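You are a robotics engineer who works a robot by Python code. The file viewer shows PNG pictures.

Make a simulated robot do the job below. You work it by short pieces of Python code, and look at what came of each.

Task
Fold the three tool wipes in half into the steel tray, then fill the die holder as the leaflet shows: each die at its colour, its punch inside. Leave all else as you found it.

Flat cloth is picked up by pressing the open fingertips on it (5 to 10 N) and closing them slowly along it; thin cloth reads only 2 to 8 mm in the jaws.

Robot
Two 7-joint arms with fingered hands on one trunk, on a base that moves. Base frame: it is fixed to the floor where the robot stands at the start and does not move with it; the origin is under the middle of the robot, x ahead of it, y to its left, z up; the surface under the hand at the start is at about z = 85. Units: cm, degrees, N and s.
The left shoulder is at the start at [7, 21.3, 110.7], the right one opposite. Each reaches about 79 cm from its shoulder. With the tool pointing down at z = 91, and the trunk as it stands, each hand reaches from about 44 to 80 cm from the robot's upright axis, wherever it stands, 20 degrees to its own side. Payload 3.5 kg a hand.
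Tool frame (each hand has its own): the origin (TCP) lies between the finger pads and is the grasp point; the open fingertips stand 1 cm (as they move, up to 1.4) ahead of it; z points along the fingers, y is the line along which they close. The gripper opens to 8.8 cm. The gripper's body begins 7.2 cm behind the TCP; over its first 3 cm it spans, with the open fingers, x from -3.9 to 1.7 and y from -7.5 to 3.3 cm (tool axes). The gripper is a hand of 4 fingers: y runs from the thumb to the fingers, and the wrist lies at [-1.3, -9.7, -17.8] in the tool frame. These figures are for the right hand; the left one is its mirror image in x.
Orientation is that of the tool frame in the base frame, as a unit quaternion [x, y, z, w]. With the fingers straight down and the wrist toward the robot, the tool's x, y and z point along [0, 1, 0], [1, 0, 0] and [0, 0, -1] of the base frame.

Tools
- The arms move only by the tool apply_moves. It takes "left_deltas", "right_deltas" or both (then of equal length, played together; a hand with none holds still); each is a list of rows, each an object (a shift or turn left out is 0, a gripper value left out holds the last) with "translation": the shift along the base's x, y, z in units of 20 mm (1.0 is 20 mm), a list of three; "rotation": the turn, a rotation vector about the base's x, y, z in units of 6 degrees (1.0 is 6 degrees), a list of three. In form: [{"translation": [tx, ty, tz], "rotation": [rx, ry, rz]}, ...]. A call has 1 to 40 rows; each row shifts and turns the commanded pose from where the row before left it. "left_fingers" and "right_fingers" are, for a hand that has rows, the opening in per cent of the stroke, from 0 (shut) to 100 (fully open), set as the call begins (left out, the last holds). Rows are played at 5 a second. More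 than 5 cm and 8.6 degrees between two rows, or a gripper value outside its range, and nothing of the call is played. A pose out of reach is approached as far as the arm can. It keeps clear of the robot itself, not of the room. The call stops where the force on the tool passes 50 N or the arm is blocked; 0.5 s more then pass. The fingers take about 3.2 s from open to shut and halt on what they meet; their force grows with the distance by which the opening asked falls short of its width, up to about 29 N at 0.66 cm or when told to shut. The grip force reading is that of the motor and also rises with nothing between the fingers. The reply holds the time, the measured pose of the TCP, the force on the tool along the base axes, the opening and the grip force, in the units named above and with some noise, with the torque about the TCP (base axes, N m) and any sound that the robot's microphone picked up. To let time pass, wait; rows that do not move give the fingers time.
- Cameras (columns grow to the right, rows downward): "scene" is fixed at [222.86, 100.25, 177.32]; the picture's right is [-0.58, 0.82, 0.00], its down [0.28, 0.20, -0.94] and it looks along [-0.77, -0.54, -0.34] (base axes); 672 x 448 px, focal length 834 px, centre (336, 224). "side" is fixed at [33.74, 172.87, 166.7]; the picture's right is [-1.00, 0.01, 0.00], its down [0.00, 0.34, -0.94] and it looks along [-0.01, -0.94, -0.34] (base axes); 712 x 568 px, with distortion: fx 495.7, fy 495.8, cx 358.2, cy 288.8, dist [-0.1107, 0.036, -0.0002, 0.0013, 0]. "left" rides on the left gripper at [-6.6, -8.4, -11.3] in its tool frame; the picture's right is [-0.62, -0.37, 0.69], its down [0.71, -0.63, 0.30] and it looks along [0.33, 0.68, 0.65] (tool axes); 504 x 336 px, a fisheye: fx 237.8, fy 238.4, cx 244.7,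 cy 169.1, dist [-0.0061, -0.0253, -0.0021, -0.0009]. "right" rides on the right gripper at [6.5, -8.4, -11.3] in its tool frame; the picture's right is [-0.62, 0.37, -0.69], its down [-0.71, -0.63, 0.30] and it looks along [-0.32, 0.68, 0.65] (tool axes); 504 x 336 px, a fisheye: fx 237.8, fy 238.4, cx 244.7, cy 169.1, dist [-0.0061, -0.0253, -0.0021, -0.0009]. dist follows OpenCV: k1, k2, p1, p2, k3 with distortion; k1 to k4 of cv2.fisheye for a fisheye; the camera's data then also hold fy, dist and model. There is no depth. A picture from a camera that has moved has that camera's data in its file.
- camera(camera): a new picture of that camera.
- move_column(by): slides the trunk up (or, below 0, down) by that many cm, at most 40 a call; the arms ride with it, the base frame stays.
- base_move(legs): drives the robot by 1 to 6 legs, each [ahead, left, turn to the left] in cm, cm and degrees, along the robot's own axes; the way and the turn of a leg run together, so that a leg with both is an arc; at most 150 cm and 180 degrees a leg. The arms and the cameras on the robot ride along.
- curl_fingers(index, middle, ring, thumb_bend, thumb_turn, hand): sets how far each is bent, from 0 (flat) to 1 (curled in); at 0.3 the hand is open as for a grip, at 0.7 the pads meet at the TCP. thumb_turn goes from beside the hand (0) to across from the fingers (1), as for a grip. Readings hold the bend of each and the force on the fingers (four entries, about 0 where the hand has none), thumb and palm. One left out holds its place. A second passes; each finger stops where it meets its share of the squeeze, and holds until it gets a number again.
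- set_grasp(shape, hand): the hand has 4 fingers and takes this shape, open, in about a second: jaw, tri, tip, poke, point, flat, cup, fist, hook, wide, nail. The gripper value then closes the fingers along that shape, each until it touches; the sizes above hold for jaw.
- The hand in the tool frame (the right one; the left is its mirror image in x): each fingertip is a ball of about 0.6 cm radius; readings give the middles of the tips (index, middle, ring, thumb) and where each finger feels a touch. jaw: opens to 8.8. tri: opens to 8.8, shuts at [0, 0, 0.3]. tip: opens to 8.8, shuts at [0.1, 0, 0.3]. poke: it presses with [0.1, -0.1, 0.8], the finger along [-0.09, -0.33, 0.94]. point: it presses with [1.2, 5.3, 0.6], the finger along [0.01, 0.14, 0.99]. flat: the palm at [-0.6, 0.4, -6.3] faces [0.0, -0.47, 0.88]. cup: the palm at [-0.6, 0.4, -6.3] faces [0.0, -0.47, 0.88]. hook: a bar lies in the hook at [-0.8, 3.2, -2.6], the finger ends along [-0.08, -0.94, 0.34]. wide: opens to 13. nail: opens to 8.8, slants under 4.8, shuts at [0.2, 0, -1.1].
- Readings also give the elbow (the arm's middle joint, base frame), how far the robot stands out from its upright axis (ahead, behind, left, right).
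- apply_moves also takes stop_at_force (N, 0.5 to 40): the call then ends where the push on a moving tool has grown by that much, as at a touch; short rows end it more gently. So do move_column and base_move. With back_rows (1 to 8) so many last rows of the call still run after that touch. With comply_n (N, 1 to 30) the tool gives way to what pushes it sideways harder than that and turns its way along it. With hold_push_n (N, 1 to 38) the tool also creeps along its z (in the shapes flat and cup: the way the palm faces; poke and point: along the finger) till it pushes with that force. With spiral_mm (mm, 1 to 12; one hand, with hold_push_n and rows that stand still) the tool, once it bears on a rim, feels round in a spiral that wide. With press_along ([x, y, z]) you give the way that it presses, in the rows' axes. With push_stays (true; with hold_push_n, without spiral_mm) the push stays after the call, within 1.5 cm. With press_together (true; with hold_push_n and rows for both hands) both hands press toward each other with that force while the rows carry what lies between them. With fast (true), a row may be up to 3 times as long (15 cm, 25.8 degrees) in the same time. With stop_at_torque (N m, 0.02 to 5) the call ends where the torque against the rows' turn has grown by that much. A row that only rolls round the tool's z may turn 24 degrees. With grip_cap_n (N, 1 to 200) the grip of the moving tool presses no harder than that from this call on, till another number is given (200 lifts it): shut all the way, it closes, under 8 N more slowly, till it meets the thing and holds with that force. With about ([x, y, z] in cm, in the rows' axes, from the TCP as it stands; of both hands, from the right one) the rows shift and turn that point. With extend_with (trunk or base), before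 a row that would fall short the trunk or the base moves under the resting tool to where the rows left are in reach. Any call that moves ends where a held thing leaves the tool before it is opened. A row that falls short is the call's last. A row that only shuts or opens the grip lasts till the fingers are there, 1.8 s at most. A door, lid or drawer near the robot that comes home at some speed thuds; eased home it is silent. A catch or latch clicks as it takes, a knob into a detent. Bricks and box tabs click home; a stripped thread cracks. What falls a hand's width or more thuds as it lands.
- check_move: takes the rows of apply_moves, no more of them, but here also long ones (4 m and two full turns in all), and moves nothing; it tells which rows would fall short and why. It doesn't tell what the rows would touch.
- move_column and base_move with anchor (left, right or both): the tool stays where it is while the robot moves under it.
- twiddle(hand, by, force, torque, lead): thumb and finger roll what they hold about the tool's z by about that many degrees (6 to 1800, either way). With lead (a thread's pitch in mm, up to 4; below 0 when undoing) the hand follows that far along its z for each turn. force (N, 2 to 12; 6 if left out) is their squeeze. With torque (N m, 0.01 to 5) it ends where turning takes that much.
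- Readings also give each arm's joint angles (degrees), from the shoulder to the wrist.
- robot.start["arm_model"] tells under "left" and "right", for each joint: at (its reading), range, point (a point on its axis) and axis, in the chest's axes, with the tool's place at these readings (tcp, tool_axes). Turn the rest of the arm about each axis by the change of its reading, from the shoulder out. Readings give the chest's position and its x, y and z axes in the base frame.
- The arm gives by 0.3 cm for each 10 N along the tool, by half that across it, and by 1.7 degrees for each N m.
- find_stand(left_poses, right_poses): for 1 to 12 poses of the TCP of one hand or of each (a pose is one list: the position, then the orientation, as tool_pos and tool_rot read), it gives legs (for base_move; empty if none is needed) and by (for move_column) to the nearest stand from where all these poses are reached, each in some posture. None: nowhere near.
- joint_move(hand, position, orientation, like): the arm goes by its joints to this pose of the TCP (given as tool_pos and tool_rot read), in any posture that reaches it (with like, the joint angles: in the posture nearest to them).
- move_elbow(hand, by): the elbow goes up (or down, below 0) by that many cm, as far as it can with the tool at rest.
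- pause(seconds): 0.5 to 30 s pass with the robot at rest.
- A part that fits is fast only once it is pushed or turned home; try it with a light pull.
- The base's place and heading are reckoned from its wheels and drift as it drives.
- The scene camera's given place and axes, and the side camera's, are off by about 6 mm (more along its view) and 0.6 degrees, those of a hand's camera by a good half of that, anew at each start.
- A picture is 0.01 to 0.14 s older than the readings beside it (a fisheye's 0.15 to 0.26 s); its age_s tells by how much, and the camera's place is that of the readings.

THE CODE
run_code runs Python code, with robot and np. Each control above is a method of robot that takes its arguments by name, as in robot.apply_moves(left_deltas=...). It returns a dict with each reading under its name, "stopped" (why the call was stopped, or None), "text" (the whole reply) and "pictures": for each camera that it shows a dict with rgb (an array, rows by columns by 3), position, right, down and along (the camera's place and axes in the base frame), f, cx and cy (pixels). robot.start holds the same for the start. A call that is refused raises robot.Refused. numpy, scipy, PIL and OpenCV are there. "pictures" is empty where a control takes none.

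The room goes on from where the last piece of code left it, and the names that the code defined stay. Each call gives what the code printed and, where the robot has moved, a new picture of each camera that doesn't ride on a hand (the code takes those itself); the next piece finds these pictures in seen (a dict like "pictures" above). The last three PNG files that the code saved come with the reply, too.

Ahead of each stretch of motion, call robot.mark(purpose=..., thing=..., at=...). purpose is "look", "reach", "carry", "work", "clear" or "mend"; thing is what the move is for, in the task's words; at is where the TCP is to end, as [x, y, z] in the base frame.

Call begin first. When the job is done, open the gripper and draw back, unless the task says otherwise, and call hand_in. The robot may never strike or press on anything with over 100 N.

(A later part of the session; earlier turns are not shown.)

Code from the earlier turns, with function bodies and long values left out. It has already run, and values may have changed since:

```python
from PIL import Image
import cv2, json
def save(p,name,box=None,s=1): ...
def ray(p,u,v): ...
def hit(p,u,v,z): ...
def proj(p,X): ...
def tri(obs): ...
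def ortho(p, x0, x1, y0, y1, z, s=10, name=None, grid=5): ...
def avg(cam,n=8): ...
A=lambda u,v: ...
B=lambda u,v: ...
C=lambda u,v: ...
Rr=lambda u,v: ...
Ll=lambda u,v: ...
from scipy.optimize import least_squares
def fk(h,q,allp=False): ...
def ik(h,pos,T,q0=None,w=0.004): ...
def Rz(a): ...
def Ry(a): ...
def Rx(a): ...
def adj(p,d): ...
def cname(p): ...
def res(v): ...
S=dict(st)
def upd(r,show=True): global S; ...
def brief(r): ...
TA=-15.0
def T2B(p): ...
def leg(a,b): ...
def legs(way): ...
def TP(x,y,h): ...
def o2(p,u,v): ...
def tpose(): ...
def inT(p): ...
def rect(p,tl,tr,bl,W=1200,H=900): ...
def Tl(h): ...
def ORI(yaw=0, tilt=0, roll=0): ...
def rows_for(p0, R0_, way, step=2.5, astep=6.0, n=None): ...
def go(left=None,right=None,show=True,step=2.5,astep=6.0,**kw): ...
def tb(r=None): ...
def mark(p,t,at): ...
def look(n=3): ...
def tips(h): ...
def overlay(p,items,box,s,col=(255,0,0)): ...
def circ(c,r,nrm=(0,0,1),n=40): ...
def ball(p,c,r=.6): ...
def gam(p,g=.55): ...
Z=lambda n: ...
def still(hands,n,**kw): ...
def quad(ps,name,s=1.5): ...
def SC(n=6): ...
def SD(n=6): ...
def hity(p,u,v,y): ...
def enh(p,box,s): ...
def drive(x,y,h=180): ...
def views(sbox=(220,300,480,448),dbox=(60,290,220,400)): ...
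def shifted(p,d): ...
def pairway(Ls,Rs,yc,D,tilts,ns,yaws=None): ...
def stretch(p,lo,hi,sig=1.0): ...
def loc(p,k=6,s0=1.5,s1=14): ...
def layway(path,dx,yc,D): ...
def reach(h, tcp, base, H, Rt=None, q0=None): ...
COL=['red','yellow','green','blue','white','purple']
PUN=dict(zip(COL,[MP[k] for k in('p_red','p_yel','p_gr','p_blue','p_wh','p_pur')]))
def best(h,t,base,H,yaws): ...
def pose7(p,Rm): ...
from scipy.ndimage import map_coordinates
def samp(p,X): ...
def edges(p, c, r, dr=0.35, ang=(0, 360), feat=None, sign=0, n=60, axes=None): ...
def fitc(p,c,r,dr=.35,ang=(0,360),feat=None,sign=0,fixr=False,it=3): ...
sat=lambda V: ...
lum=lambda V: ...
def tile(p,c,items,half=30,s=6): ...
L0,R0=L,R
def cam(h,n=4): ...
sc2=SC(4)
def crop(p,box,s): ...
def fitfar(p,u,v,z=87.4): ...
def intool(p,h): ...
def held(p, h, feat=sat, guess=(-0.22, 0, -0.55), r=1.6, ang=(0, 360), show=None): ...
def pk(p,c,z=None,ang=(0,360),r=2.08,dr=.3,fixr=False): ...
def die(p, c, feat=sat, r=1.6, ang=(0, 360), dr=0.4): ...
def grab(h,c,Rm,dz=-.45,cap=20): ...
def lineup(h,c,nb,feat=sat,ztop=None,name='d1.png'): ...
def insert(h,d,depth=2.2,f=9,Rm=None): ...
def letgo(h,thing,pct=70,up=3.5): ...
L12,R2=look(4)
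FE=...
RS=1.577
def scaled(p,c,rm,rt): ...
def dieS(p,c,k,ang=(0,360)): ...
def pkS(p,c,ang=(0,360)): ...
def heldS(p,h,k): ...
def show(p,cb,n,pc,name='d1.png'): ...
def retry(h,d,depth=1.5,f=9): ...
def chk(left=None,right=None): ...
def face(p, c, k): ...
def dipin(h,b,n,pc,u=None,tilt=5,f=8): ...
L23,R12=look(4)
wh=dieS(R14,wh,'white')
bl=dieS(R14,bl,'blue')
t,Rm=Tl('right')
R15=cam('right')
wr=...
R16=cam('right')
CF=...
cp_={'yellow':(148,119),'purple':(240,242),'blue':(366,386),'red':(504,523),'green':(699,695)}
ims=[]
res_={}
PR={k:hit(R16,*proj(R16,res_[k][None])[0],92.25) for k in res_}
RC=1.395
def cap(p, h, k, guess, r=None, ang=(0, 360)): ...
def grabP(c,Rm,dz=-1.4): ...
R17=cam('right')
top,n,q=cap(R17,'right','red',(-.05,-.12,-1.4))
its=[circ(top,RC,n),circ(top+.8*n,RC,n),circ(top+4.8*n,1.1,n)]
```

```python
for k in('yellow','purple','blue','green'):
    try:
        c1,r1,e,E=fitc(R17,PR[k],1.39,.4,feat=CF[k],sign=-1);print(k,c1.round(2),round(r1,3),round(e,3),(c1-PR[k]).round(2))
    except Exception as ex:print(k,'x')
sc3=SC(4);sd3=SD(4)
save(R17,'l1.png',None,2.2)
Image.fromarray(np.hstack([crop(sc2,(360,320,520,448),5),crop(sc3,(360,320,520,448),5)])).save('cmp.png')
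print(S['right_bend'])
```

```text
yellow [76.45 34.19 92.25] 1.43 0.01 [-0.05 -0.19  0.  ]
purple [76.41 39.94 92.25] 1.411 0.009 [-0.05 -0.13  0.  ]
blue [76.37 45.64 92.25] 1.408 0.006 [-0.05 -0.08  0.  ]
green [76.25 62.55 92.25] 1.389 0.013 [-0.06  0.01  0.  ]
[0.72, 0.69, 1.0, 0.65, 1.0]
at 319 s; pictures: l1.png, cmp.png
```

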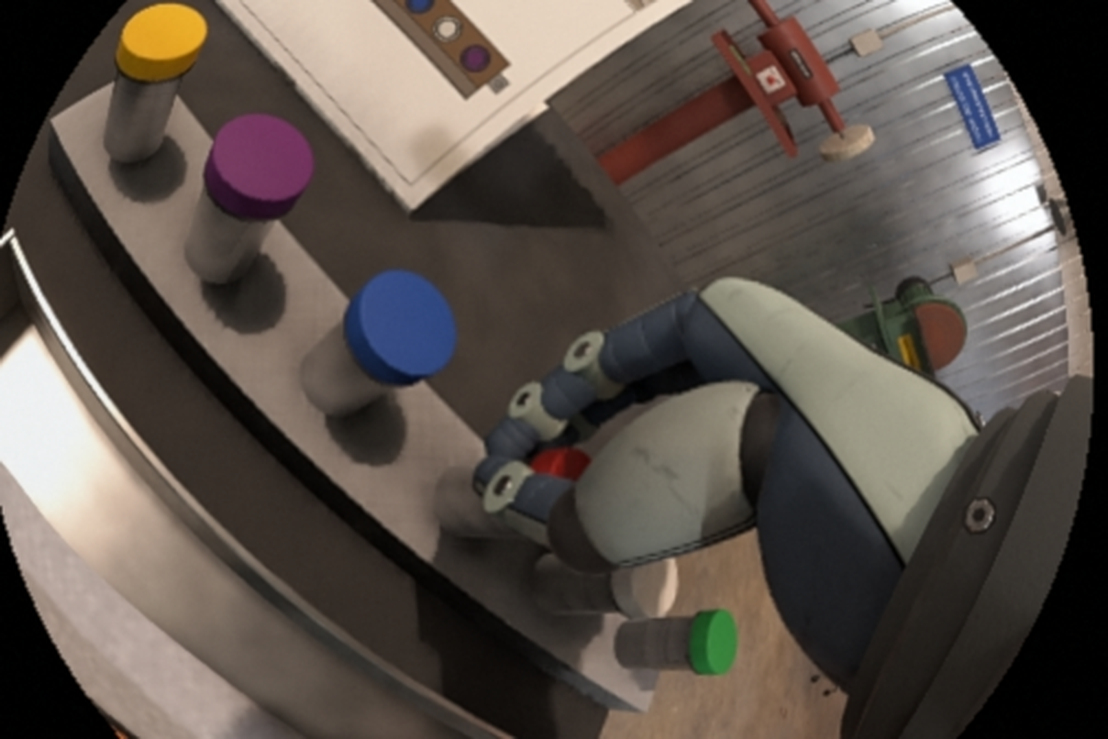

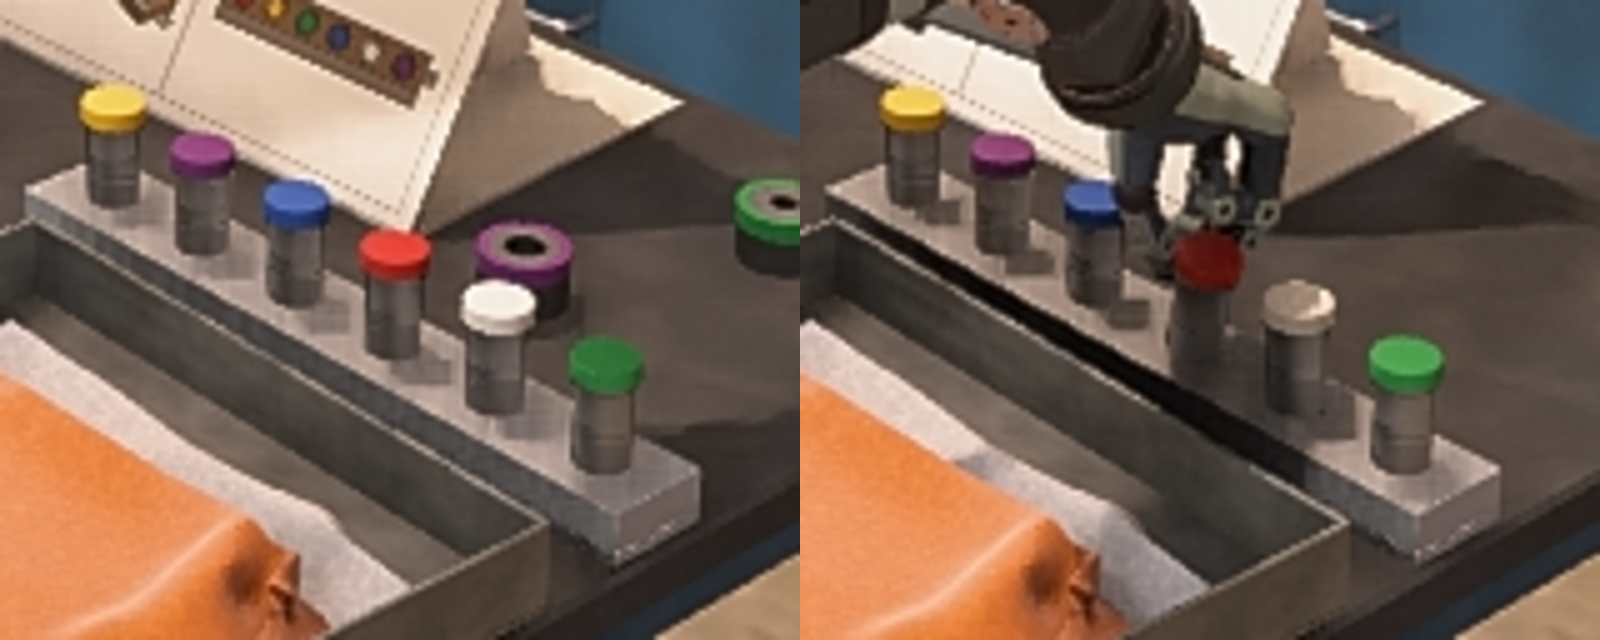

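```python
mark('mend','red punch',Tl('right')[0])
r=still(['right'],3,right_fingers=50)
print(np.round(S['right_fingertips'],2))
R18=cam('right');top,n,q=cap(R18,'right','red',(-.1,-.05,-1.4))
its=[circ(top,RC,n),circ(top+.8*n,RC,n),circ(top+4.8*n,1.1,n)]+[ball(q,np.array(c)) for c in np.array(S['right_fingertips'])[[0,1,3]]]
Image.fromarray(np.hstack([tile(q,top+2*n,its,65,6),tile(gam(q,.6),top+2*n,[],65,6)])).save('d1.png')
```

```text
t 321.0 stopped None base (array([121.4,   8.2]), 179.7) chest z 116.08
  left [ 82.09 -26.85  96.01] [  0.1   0.1 -44.9] F [-0.2 -0.5 -0.3] gap 6.12 grip 0.1 ff [0.0, 0.1, 0.0, 0.0, 0.0, 0.1]
  right [76.21 51.09 90.91] [-0.2  0.1  0.3] F [-0.1 -0.2  0. ] gap 4.44 grip 0.1 ff [0.0, 0.0, 0.1, 0.0, 0.1, 0.0]
   ['left_mean force: [-0.22, -0.36, -0.38]', 'right_mean force: [-1.37, -1.18, 0.08]', "right joints allow a turn about the tool's z of: [250.0, -200.0]"]
[[ 0.84  2.79  0.33]
 [-0.67  2.76  0.31]
 [-2.13 -0.61 -4.71]
 [ 0.07 -2.97  0.27]]
cap [-0.35 -0.13 -1.38] tilt [ 0.4 -0.9] res 0.013 55
at 321 s; pictures: scene, side, d1.png
```

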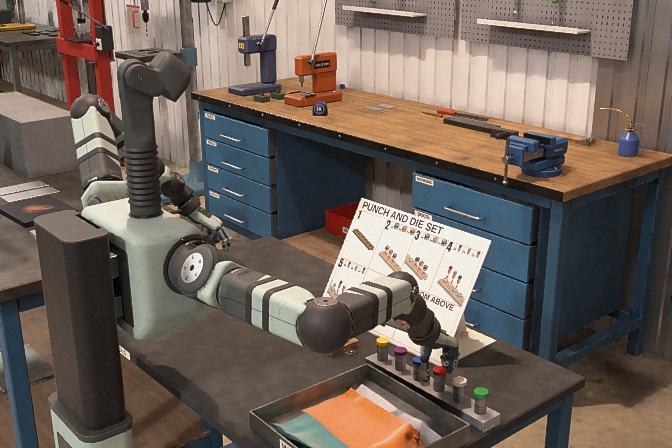

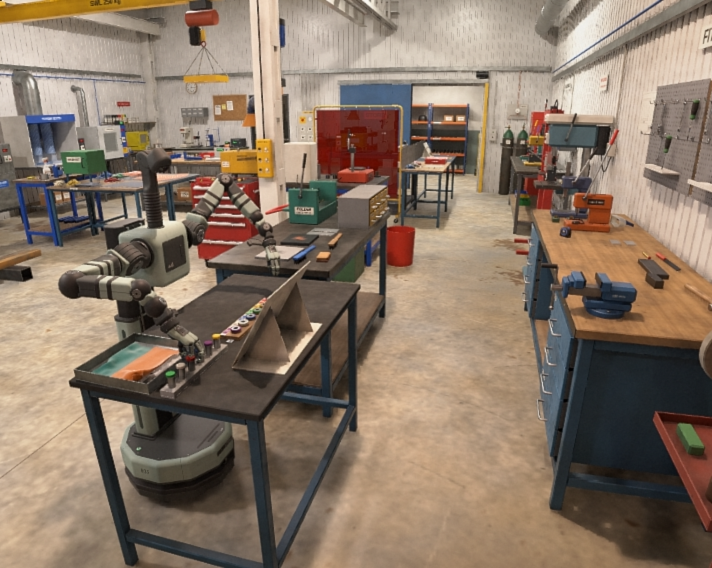

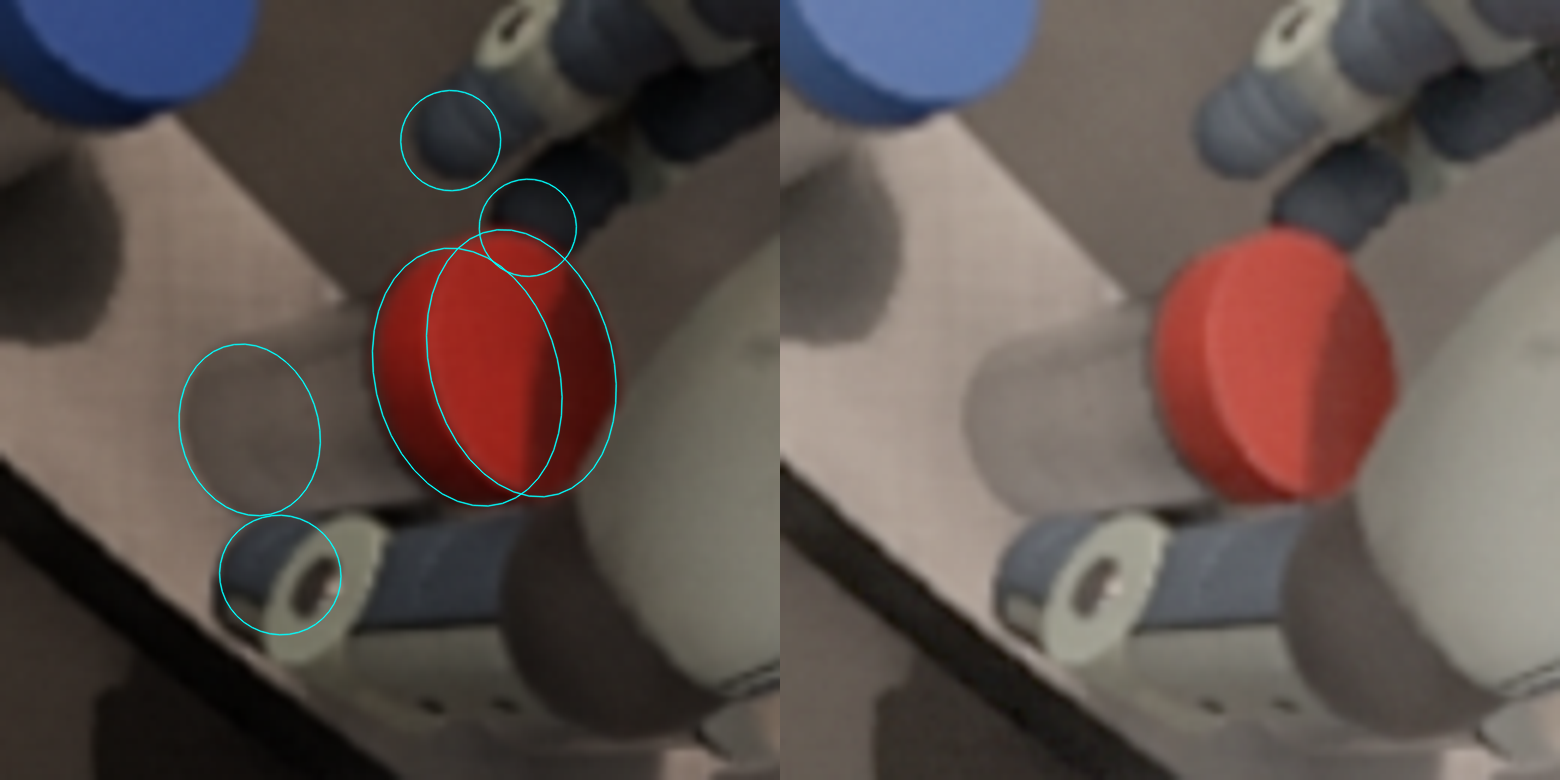

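```python
t,Rm=Tl('right')
d=Rm@(np.r_[top[:2]-[.17,-.1],0])
mark('mend','red punch',t+d)
r=go(right=[(t+d,Rm,1),(t+d,Rm,1)])
r=still(['right'],4,right_fingers=0,grip_cap_n=8)
print(np.round(S['right_fingertips'],2))
R19=cam('right');top,n,q=cap(R19,'right','red',(.15,-.1,-1.4))
its=[circ(top,RC,n),circ(top+.8*n,RC,n),circ(top+4.8*n,1.1,n)]
Image.fromarray(np.hstack([tile(q,top+2*n,its,65,6),tile(gam(q,.6),top+2*n,[],65,6)])).save('d1.png')
```

```text
t 321.6 stopped None base (array([121.4,   8.2]), 179.7) chest z 116.08
  left [ 82.09 -26.83  96.03] [  0.1   0.1 -44.9] F [-0.2 -0.5 -0.3] gap 6.12 grip 0.1 ff [0.1, 0.1, 0.1, 0.1, 0.1, 0.1]
  right [76.31 51.82 90.87] [-0.3  0.1 -0.1] F [ 0.3 -0.1 -0.1] gap 4.44 grip 0.2 ff [0.1, 0.0, 0.1, 0.1, 0.0, 0.1]
   ["right joints allow a turn about the tool's z of: [260.0, -200.0]"]
t 324.0 stopped None base (array([121.4,   8.2]), 179.7) chest z 116.08
  left [ 82.06 -26.84  96.02] [  0.1   0.1 -44.9] F [-0.2 -0.4 -0.3] gap 6.12 grip 0.1 ff [0.1, 0.0, 0.1, 0.0, 0.1, 0.1]
  right [76.32 51.86 90.73] [-0.2 -0.  -0.1] F [ 0.1 -0.2  0.1] gap 1.97 grip 4.9 ff [2.7, 2.4, 0.0, 0.1, 4.2, 0.0]
   ['left_mean force: [-0.32, -0.36, -0.35]', 'right_mean force: [0.0, -0.23, -0.05]', 'right_touch: [[0.62, 1.27, 0.09], [-0.48, 1.09, 0.03], -, [-0.03, -1.26, -0.14]]', "right joints allow a turn about the tool's z of: [260.0, -200.0]"]
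[[ 0.78  1.55  0.26]
 [-0.61  1.35  0.34]
 [-2.06 -0.62 -5.3 ]
 [ 0.03 -1.72  0.19]]
cap [ 0.31 -0.01 -1.43] tilt [-2.5 -0.2] res 0.018 54
at 324 s; pictures: scene, side, d1.png
```

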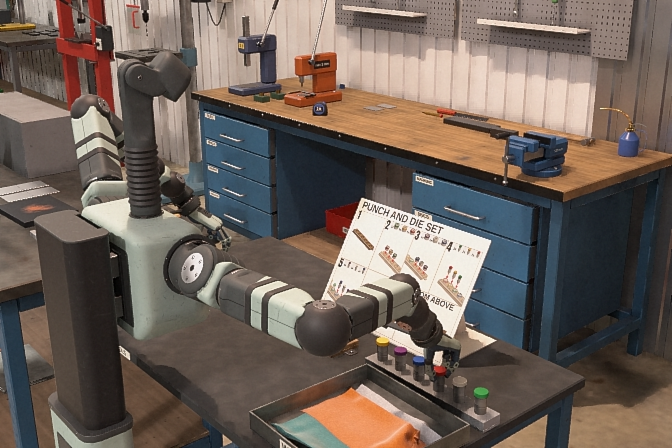

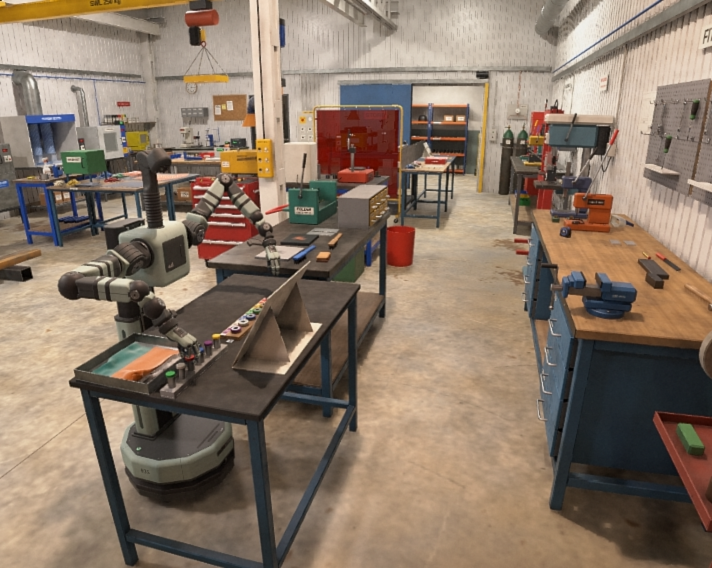

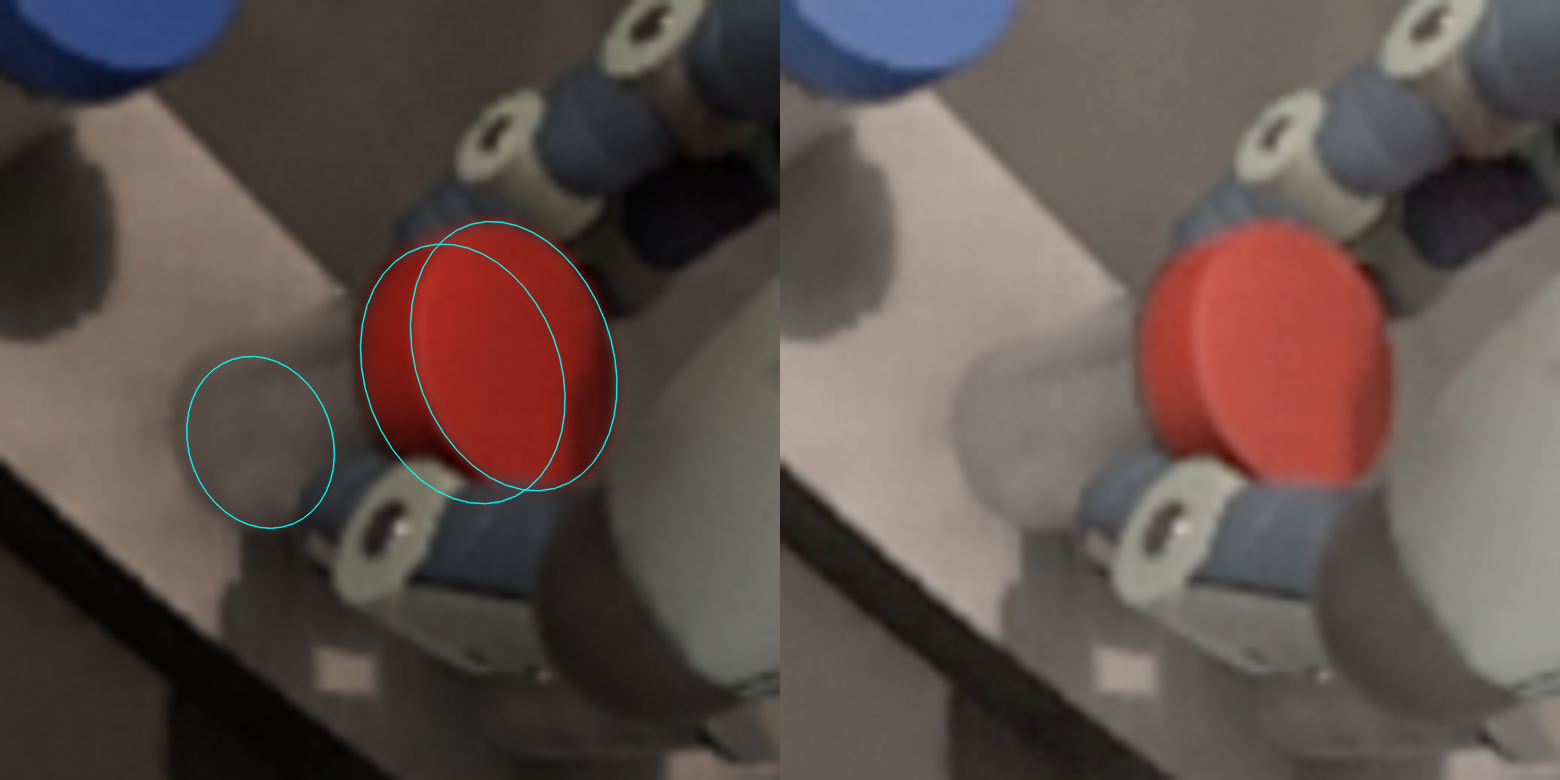

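```python
t,Rm=Tl('right')
mark('carry','red punch',[77.2,-12,92])
r=go(right=[(t,Rm,1),(t+[0,0,3],Rm,4),(t+[0,0,8.8],Rm,3),(t+[0,0,8.8],Rm,1)])
print(np.round(S['right_fingertips'],2))
R20=cam('right',6);top,n,q=cap(R20,'right','red',(.2,-.05,-1.4))
its=[circ(top,RC,n),circ(top+.8*n,RC,n),circ(top+4.8*n,1.1,n),circ(top+7*n,.4,n)]
Image.fromarray(np.hstack([tile(q,top+3*n,its,60,6),tile(gam(q,.6),top+3*n,[],60,6)])).save('d1.png')
sc3=SC(6);sd3=SD(6);c=Tl('right')[0]+[.3,1.5,-3]
Image.fromarray(np.hstack([tile(sc3,c,[],30,10),tile(sd3,c,[],30,10)])).save('cmp.png')
```

```text
t 326.0 stopped None base (array([121.4,   8.2]), 179.7) chest z 116.07
  left [ 82.07 -26.85  96.01] [  0.1   0.1 -44.9] F [-0.2 -0.5 -0.3] gap 6.12 grip 0.0 ff [0.1, 0.1, 0.0, 0.0, 0.0, 0.0]
  right [76.28 51.8  99.69] [-0.2 -0.  -0.3] F [ 0.2 -0.4 -1.9] gap 1.87 grip 8.2 ff [3.8, 3.3, 0.0, 0.1, 6.6, 0.0]
   ['right_touch: [[0.58, 1.2, 0.05], [-0.6, 0.99, 0.05], -, [-0.03, -1.37, -0.05]]', "right joints allow a turn about the tool's z of: [260.0, -200.0]"]
[[ 0.84  1.51  0.33]
 [-0.82  1.26  0.34]
 [-2.08 -0.48 -5.51]
 [ 0.05 -1.62  0.23]]
cap [ 0.17  0.12 -1.3 ] tilt [-3.4 -0.3] res 0.02 50
at 326 s; pictures: scene, side, d1.png, cmp.png
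```

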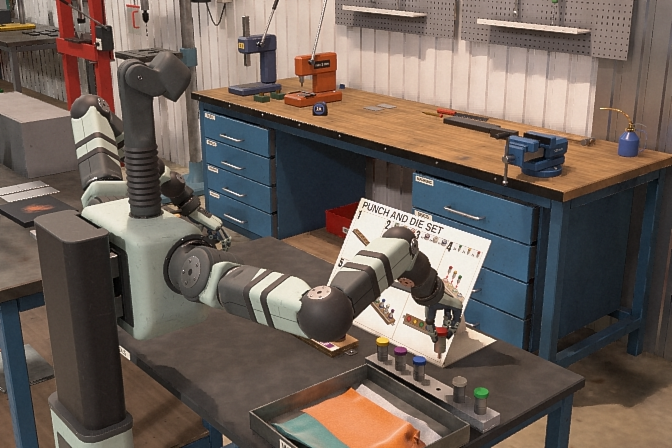

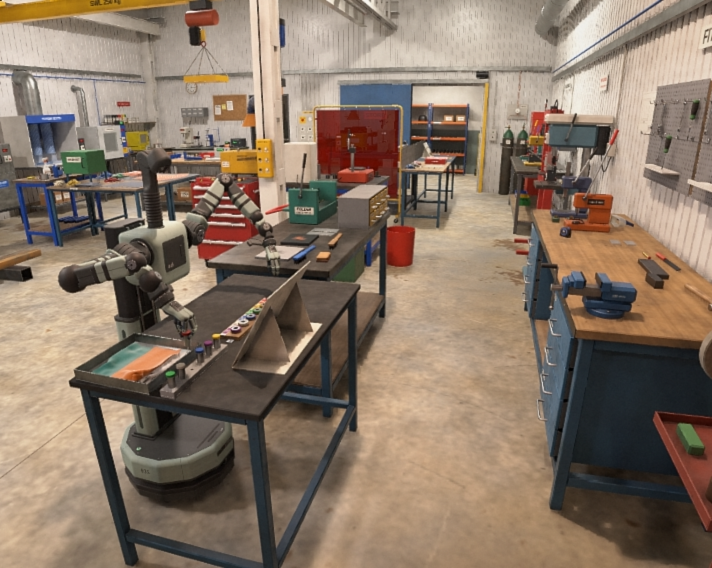

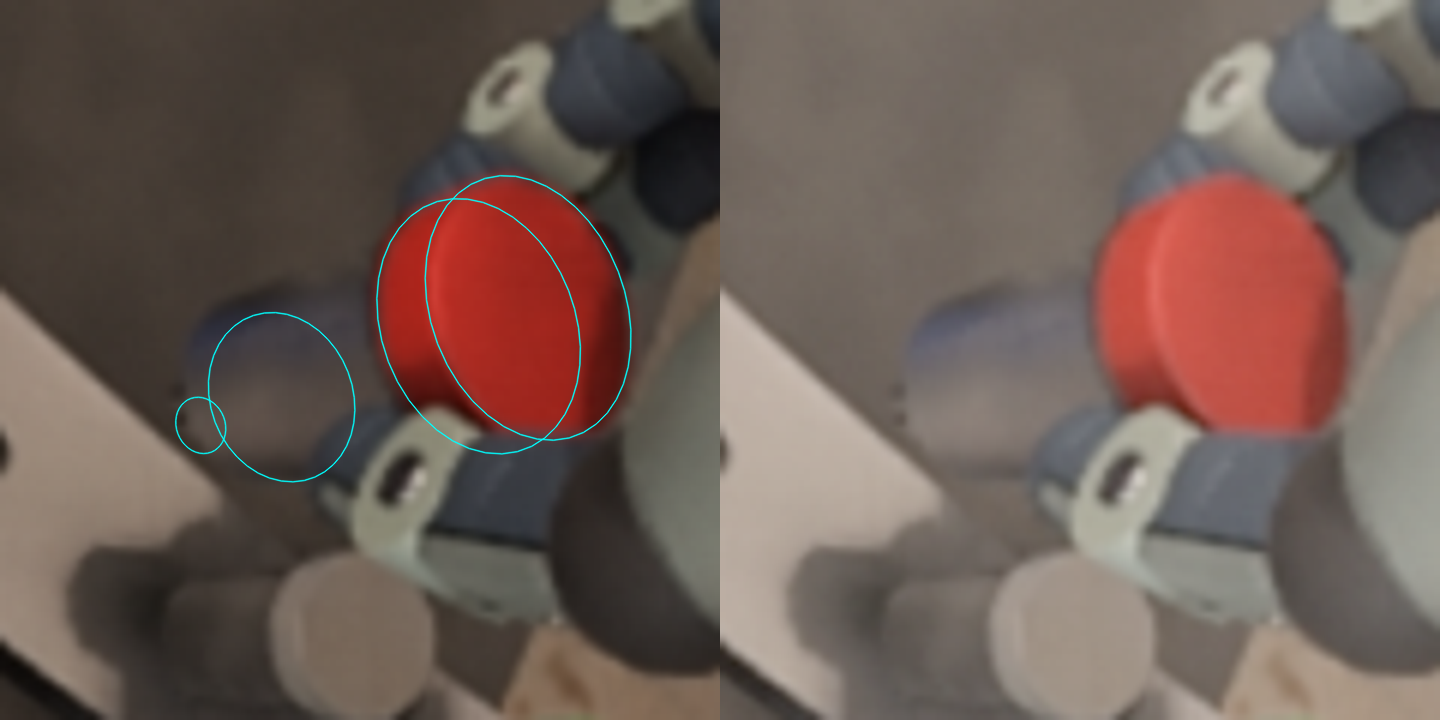

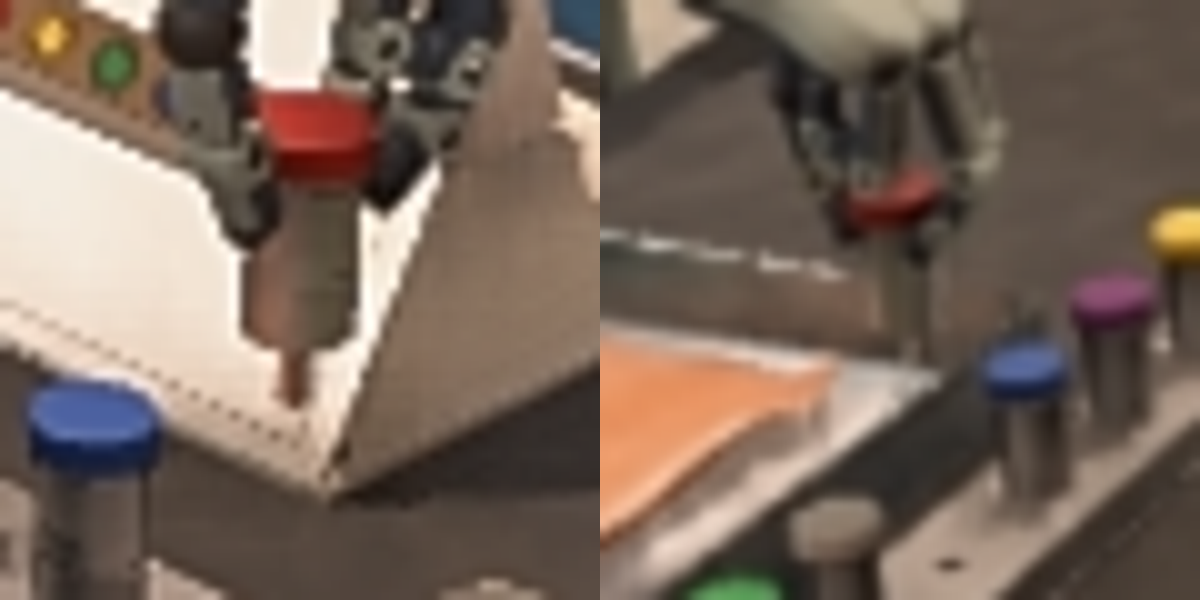

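```python
DT={'red':np.array([77.27,-12.02,88.75]),'yellow':np.array([77.2,-5.58,88.75]),'green':np.array([77.25,.72,88.75]),'blue':np.array([77.13,7.35,88.8]),'white':np.array([77.2,13.55,88.8]),'purple':np.array([77.05,19.9,88.85])}
hb=np.array([.15,.2,5.4]);Rm=ORI(48)
wr=[(np.array([76.5,32,99.8]),ORI(9),6),(DT['red']+[0,5,4.2]-Rm@hb,ORI(44),11),(DT['red']+[0,.6,2.2]-Rm@hb,Rm,2),(DT['red']+[0,0,1.0]-Rm@hb,Rm,2),(DT['red']+[0,0,1.0]-Rm@hb,Rm,2)]
assert chk(right=wr)
r=go(right=wr)
L24,R21=look(6)
quad([(L24,R21)],'l1.png',1.5)
c=DT['red']+[0,0,2]
Image.fromarray(np.hstack([tile(L24,c+[-.5,-.8,0],[],45,8),tile(R21,c,[],45,8)])).save('d1.png')
```

```text
['every row is in reach']
t 331.4 stopped None base (array([121.4,   8.2]), 179.7) chest z 116.11
  left [ 82.05 -27.    95.96] [  0.2   0.  -44.9] F [-0.3 -0.6 -0.3] gap 6.12 grip 0.1 ff [0.0, 0.0, 0.0, 0.0, 0.1, 0.1]
  right [ 77.33 -11.72  95.16] [ 0.3  0.  48.3] F [ 0.   0.2 -1.9] gap 1.85 grip 8.0 ff [4.2, 3.5, 0.0, 0.0, 6.6, 0.1]
   ['left_mean force: [-0.41, -0.55, -0.28]', 'right_mean force: [0.25, -0.22, -1.95]', 'right_touch: [[0.62, 1.22, 0.12], [-0.61, 1.03, 0.17], -, [0.05, -1.26, -0.21]]', "right joints allow a turn about the tool's z of: [20.0, -80.0]"]
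at 331 s; pictures: scene, side, l1.png, d1.png
```

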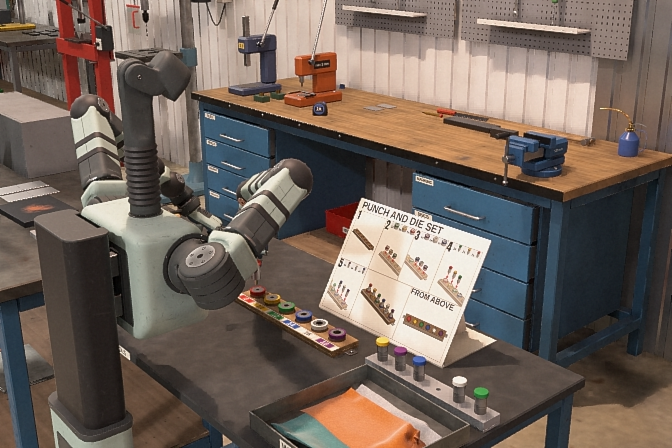

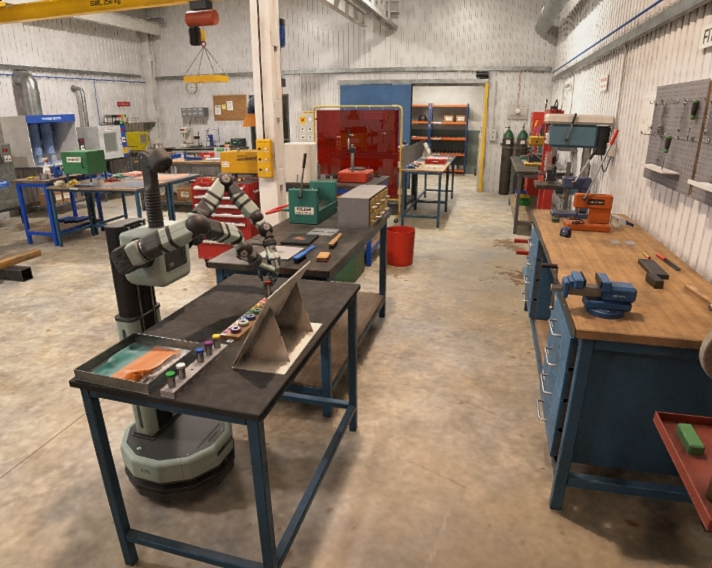

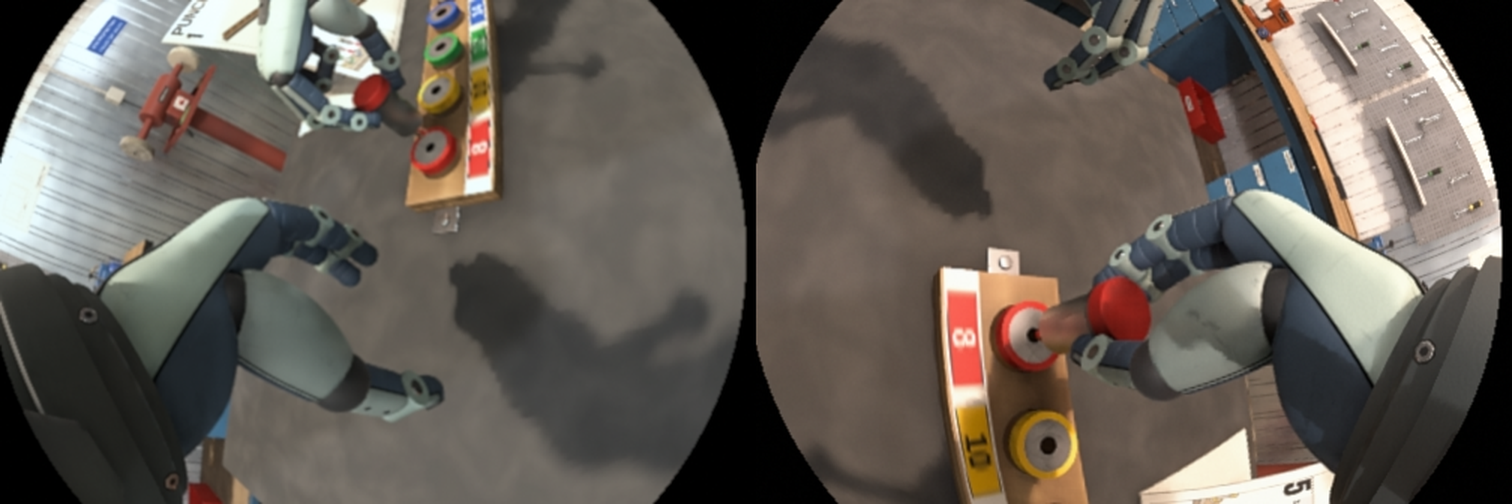

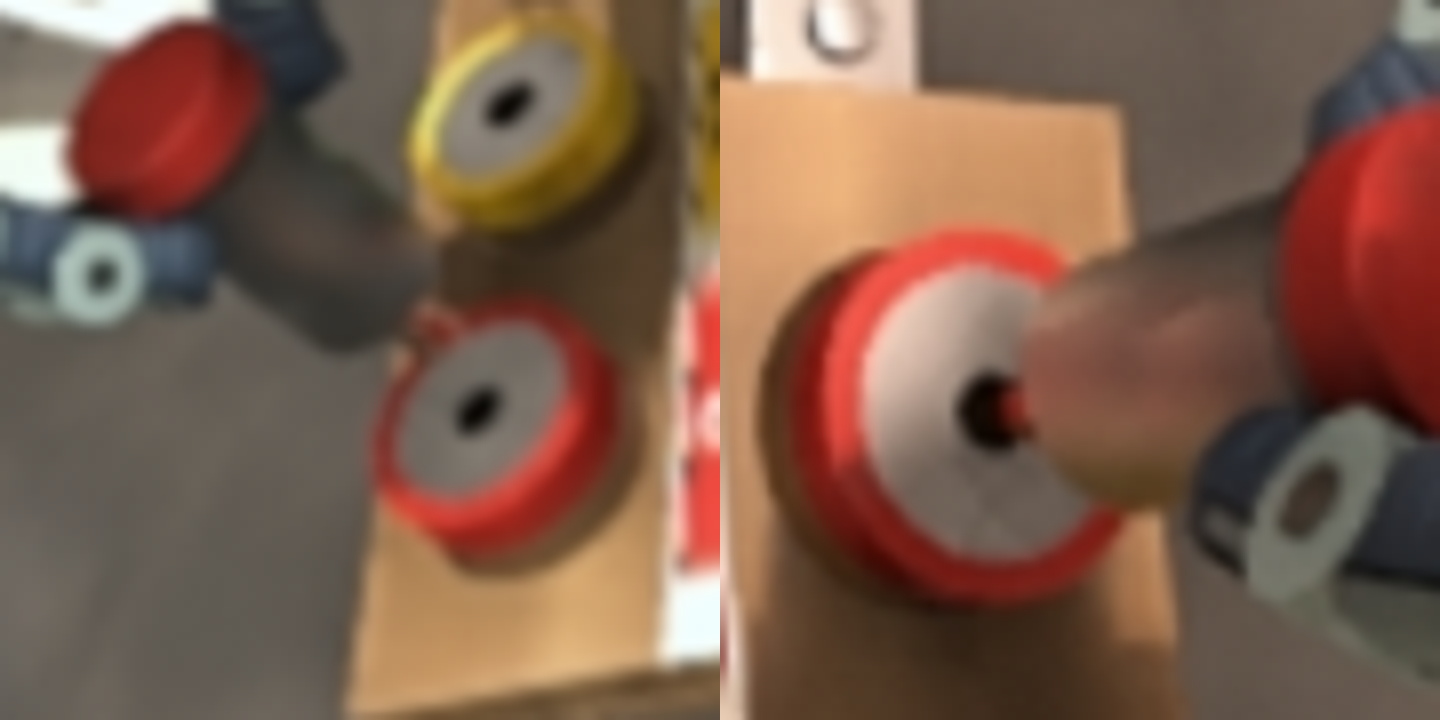

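```python
def anchor(p,k,guess,ang=(0,360)):
    c1,r1,e,E=fitc(p,guess,1.6,.35,ang=ang,feat=FE[k],sign=1);cs=scaled(p,c1,r1,RS)
    print(' die',k,cs.round(2),'res',round(e,3));q=dict(p);q['position']=p['position']-cs;return q,cs
def contours(o,top,n,dim,parts):
    # dim: cap r, cap h, shank r, shank end, tip r, tip end
    out=[];v=o-(top+3*n);a=v-(v@n)*n;d=np.linalg.norm(a);a/=d;b=np.cross(n,a)
    def arc(z,r,a0,a1,k):
        t=np.radians(np.linspace(a0,a1,k))[:,None];e=np.cos(t)*a+np.sin(t)*b
        return top+z*n+r*e,-np.sin(t)*a+np.cos(t)*b
    def side(z0,z1,r,sg,k):
        t=np.arccos(r/d)*sg;e=np.cos(t)*a+np.sin(t)*b
        return top+np.linspace(z0,z1,k)[:,None]*n+r*e,np.tile(n,(k,1))
    for pt in parts:
        if pt[0]=='capfar':out.append(arc(0,dim[0],pt[1],pt[2],14))
        if pt[0]=='capnear':out.append(arc(dim[1],dim[0],pt[1],pt[2],12))
        if pt[0]=='shoulder':out.append(arc(dim[3],dim[2],pt[1],pt[2],16))
        if pt[0]=='side':out.append(side(pt[2],pt[3],dim[2],pt[1],8))
        if pt[0]=='tipend':out.append(arc(dim[5],dim[4],pt[1],pt[2],6))
        if pt[0]=='tipside':out.append(side(dim[5]-pt[2],dim[5]-.1,dim[4],pt[1],3))
    return np.vstack([x[0] for x in out]),np.vstack([x[1] for x in out])
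def fitP(views,x0,dim,free=(),iters=4,prior=None):
    x=np.r_[x0,[dim[i] for i in free]]
    def unpack(x):
        n=np.array([x[3],x[4],-1.]);n/=np.linalg.norm(n);dm=list(dim)
        for j,i in enumerate(free):dm[i]=x[5+j]
        return x[:3],n,dm
    for it in range(iters):
        w=[3,2,1.5,1.5,1.5][it];obs=[]
        for p,parts in views:
            X,T_=contours(p['position'],*unpack(x),parts);uv=proj(p,X);tg=proj(p,X+.01*T_)-uv
            nr=np.stack([-tg[:,1],tg[:,0]],1);nr/=np.linalg.norm(nr,axis=1)[:,None]
            ss=np.arange(-w,w+.01,.1);U=uv[:,None]+nr[:,None]*ss[None,:,None];im=p['rgb'].astype(float)
            V=np.stack([map_coordinates(im[...,c],[U[...,1],U[...,0]],order=3,mode='nearest') for c in range(3)],-1)
            g=np.linalg.norm(np.gradient(V,.1,axis=1),axis=-1);j=g.argmax(1)
            wt=np.clip(g.max(1)/12,0,1)*((j>0)&(j<len(ss)-1))
            obs.append((uv+nr*ss[j][:,None],nr,wt))
        def res(x):
            o=[((proj(p,contours(p['position'],*unpack(x),parts)[0])-ob[0])*ob[1]).sum(1)*ob[2] for (p,parts),ob in zip(views,obs)]
            if prior is not None:o.append(prior(x))
            return np.concatenate(o)
        f=least_squares(res,x,loss='cauchy',f_scale=.3);x=f.x
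    top,n,dm=unpack(x);tip=top+dm[5]*n
    print(' top',top.round(2),'lean',np.degrees(x[3:5]).round(1),'tip',tip.round(2),'dim',np.round(dm,2),'res px',np.median(abs(f.fun)).round(2))
    return top,n,dm,obs
def drawP(views,top,n,dm,obs=None,name='d1.png',half=50,s=7,bore=.42):
    ims=[]
    for i,(p,parts) in enumerate(views):
        its=[circ(top,dm[0],n),circ(top+dm[1]*n,dm[0],n),circ(top+dm[3]*n,dm[2],n),circ(top+dm[5]*n,dm[4],n),circ([0,0,0],bore)]
        c=top+4.2*n;im=tile(p,c,its,half,s)
        if obs:
            u,v=proj(p,c[None])[0];b0=np.array([int(u-half),int(v-half)])
            for U,w in zip(obs[i][0],obs[i][2]):
                if w>0:cv2.circle(im,tuple(int(round(z)) for z in (U-b0+.5)*s-.5),2,(255,255,0),-1)
        ims.append(im)
    Image.fromarray(np.hstack(ims)).save(name)
qR,cR=anchor(R21,'red',DT['red'],ang=(-115,115))
cL0=hit(L24,432/1.5,150/1.5,88.5);qL,cL=anchor(L24,'red',cL0,ang=(150,460))
t,Rm=Tl('right');top0=t+Rm@np.array([.2,.05,-1.35])-cR
DIM=[1.39,.8,1.12,4.9,.3,6.7]
pR=[('capfar',-150,-95),('capfar',100,140),('capnear',-70,20),('shoulder',-75,75),('side',-1,2.5,4.7)]
VR=(qR,[('capfar',185,265),('capnear',-75,20),('shoulder',-75,75),('side',-1,2.5,4.7)])
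VL=(qL,[('capfar',100,260),('capnear',-60,60),('shoulder',-75,75),('side',-1,3.2,4.7),('side',1,3.2,4.7)])
top,n,dm,obs=fitP([VL,VR],np.r_[top0,0,0],DIM,free=(2,3))
drawP([VL,VR],top,n,dm,obs)
```

```text
die red [ 77.4  -11.8   89.03] res 0.005
 die red [ 76.78 -12.03  88.23] res 0.014
 top [0.48 0.12 7.87] lean [-1.9 -0.2] tip [0.26 0.1  1.17] dim [1.39 0.8  1.21 4.74 0.3  6.7 ] res px 0.08
at 331 s; pictures: d1.png
```

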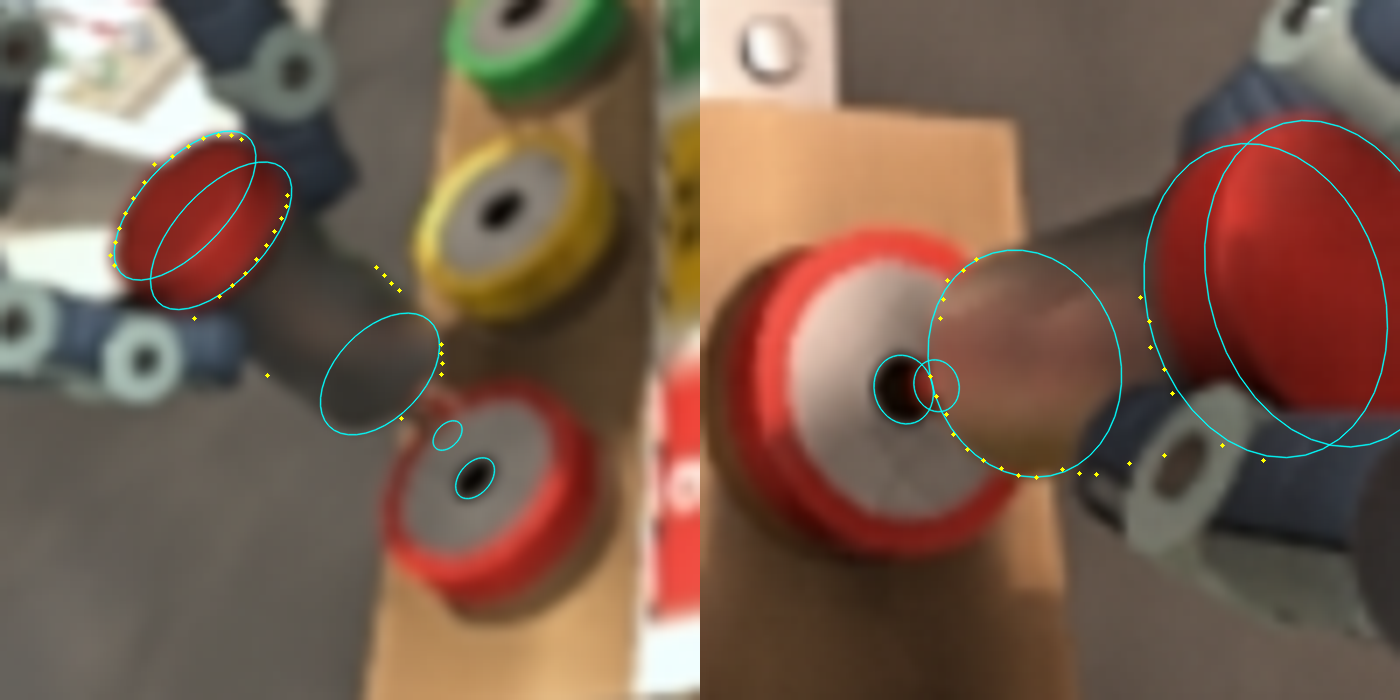

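```python
def anchor2(p,ks,guesses,angs,D):
    z=guesses[0][2];cs=[];rs=[]
    for k,g_,a in zip(ks,guesses,angs):
        c1,r1,e,E=fitc(p,np.r_[g_[:2],z],1.6,.35,ang=a,feat=FE[k],sign=1);cs.append(c1);rs.append(r1)
        print('  ',k,c1.round(2),round(r1,3),round(e,3))
    d=np.linalg.norm(cs[1]-cs[0]);sc_=D/d
    c=p['position']+(cs[0]-p['position'])*sc_;print(' anchor',c.round(2),'dist',round(d,3),'r scaled',np.round(np.array(rs)*sc_,3))
    q=dict(p);q['position']=p['position']-c;return q,c
qR,cR=anchor2(R21,['red','yellow'],[DT['red']+[0,.2,0],DT['yellow']+[0,.2,0]],[(-110,110),(0,360)],6.43)
L23b=L23
gl=[hit(L24,432/1.5,150/1.5,88.4),hit(L24,437/1.5,90/1.5,88.4)]
qL,cL=anchor2(L23,['red','yellow'],gl,[(0,360),(0,360)],6.43)
qL,cL=anchor2(L24,['red','yellow'],gl,[(160,450),(0,360)],6.43)
top0=t+Rm@np.array([.2,.05,-1.35])-cR
VR=(qR,[('capfar',95,175),('capnear',-20,75),('shoulder',-75,75),('side',1,2.5,4.7)])
VL=(qL,[('capfar',100,260),('capnear',-60,60),('shoulder',-75,75),('side',-1,3.2,4.7),('side',1,3.2,4.7)])
DIM=[1.4,.8,1.2,4.8,.3,6.6]
print(top0)
top,n,dm,obs=fitP([VR],np.r_[top0,0,0],DIM)
top,n,dm,obs=fitP([VL],np.r_[top,0,0],DIM)
top,n,dm,obs=fitP([VL,VR],np.r_[top,0,0],DIM,free=(2,3))
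drawP([VL,VR],top,n,dm,obs,half=60,s=6)
```

```text
red [ 77.23 -11.83  88.75] 1.603 0.006
   yellow [77.17 -5.36 88.75] 1.596 0.009
 anchor [ 77.28 -11.82  88.85] dist 6.465 r scaled [1.594 1.587]
   red [ 76.93 -12.04  88.4 ] 1.527 0.007
   yellow [76.83 -5.58 88.4 ] 1.513 0.013
 anchor [ 77.   -12.12  88.49] dist 6.459 r scaled [1.52  1.506]
   red [ 76.92 -12.18  88.4 ] 1.565 0.013
   yellow [76.85 -5.75 88.4 ] 1.549 0.013
 anchor [ 76.91 -12.16  88.38] dist 6.423 r scaled [1.566 1.551]
[ 0.16254023 -0.07411892  7.66167473]
 top [0.27 0.01 7.83] lean [0.5 0.9] tip [0.32 0.11 1.23] dim [1.4 0.8 1.2 4.8 0.3 6.6] res px 0.12
 top [0.08 0.39 7.58] lean [-0.7  1.8] tip [0.   0.6  0.99] dim [1.4 0.8 1.2 4.8 0.3 6.6] res px 0.17
 top [0.42 0.05 7.82] lean [0.2 0.8] tip [0.43 0.14 1.22] dim [1.4  0.8  1.19 4.61 0.3  6.6 ] res px 0.15
at 331 s; pictures: d1.png
```

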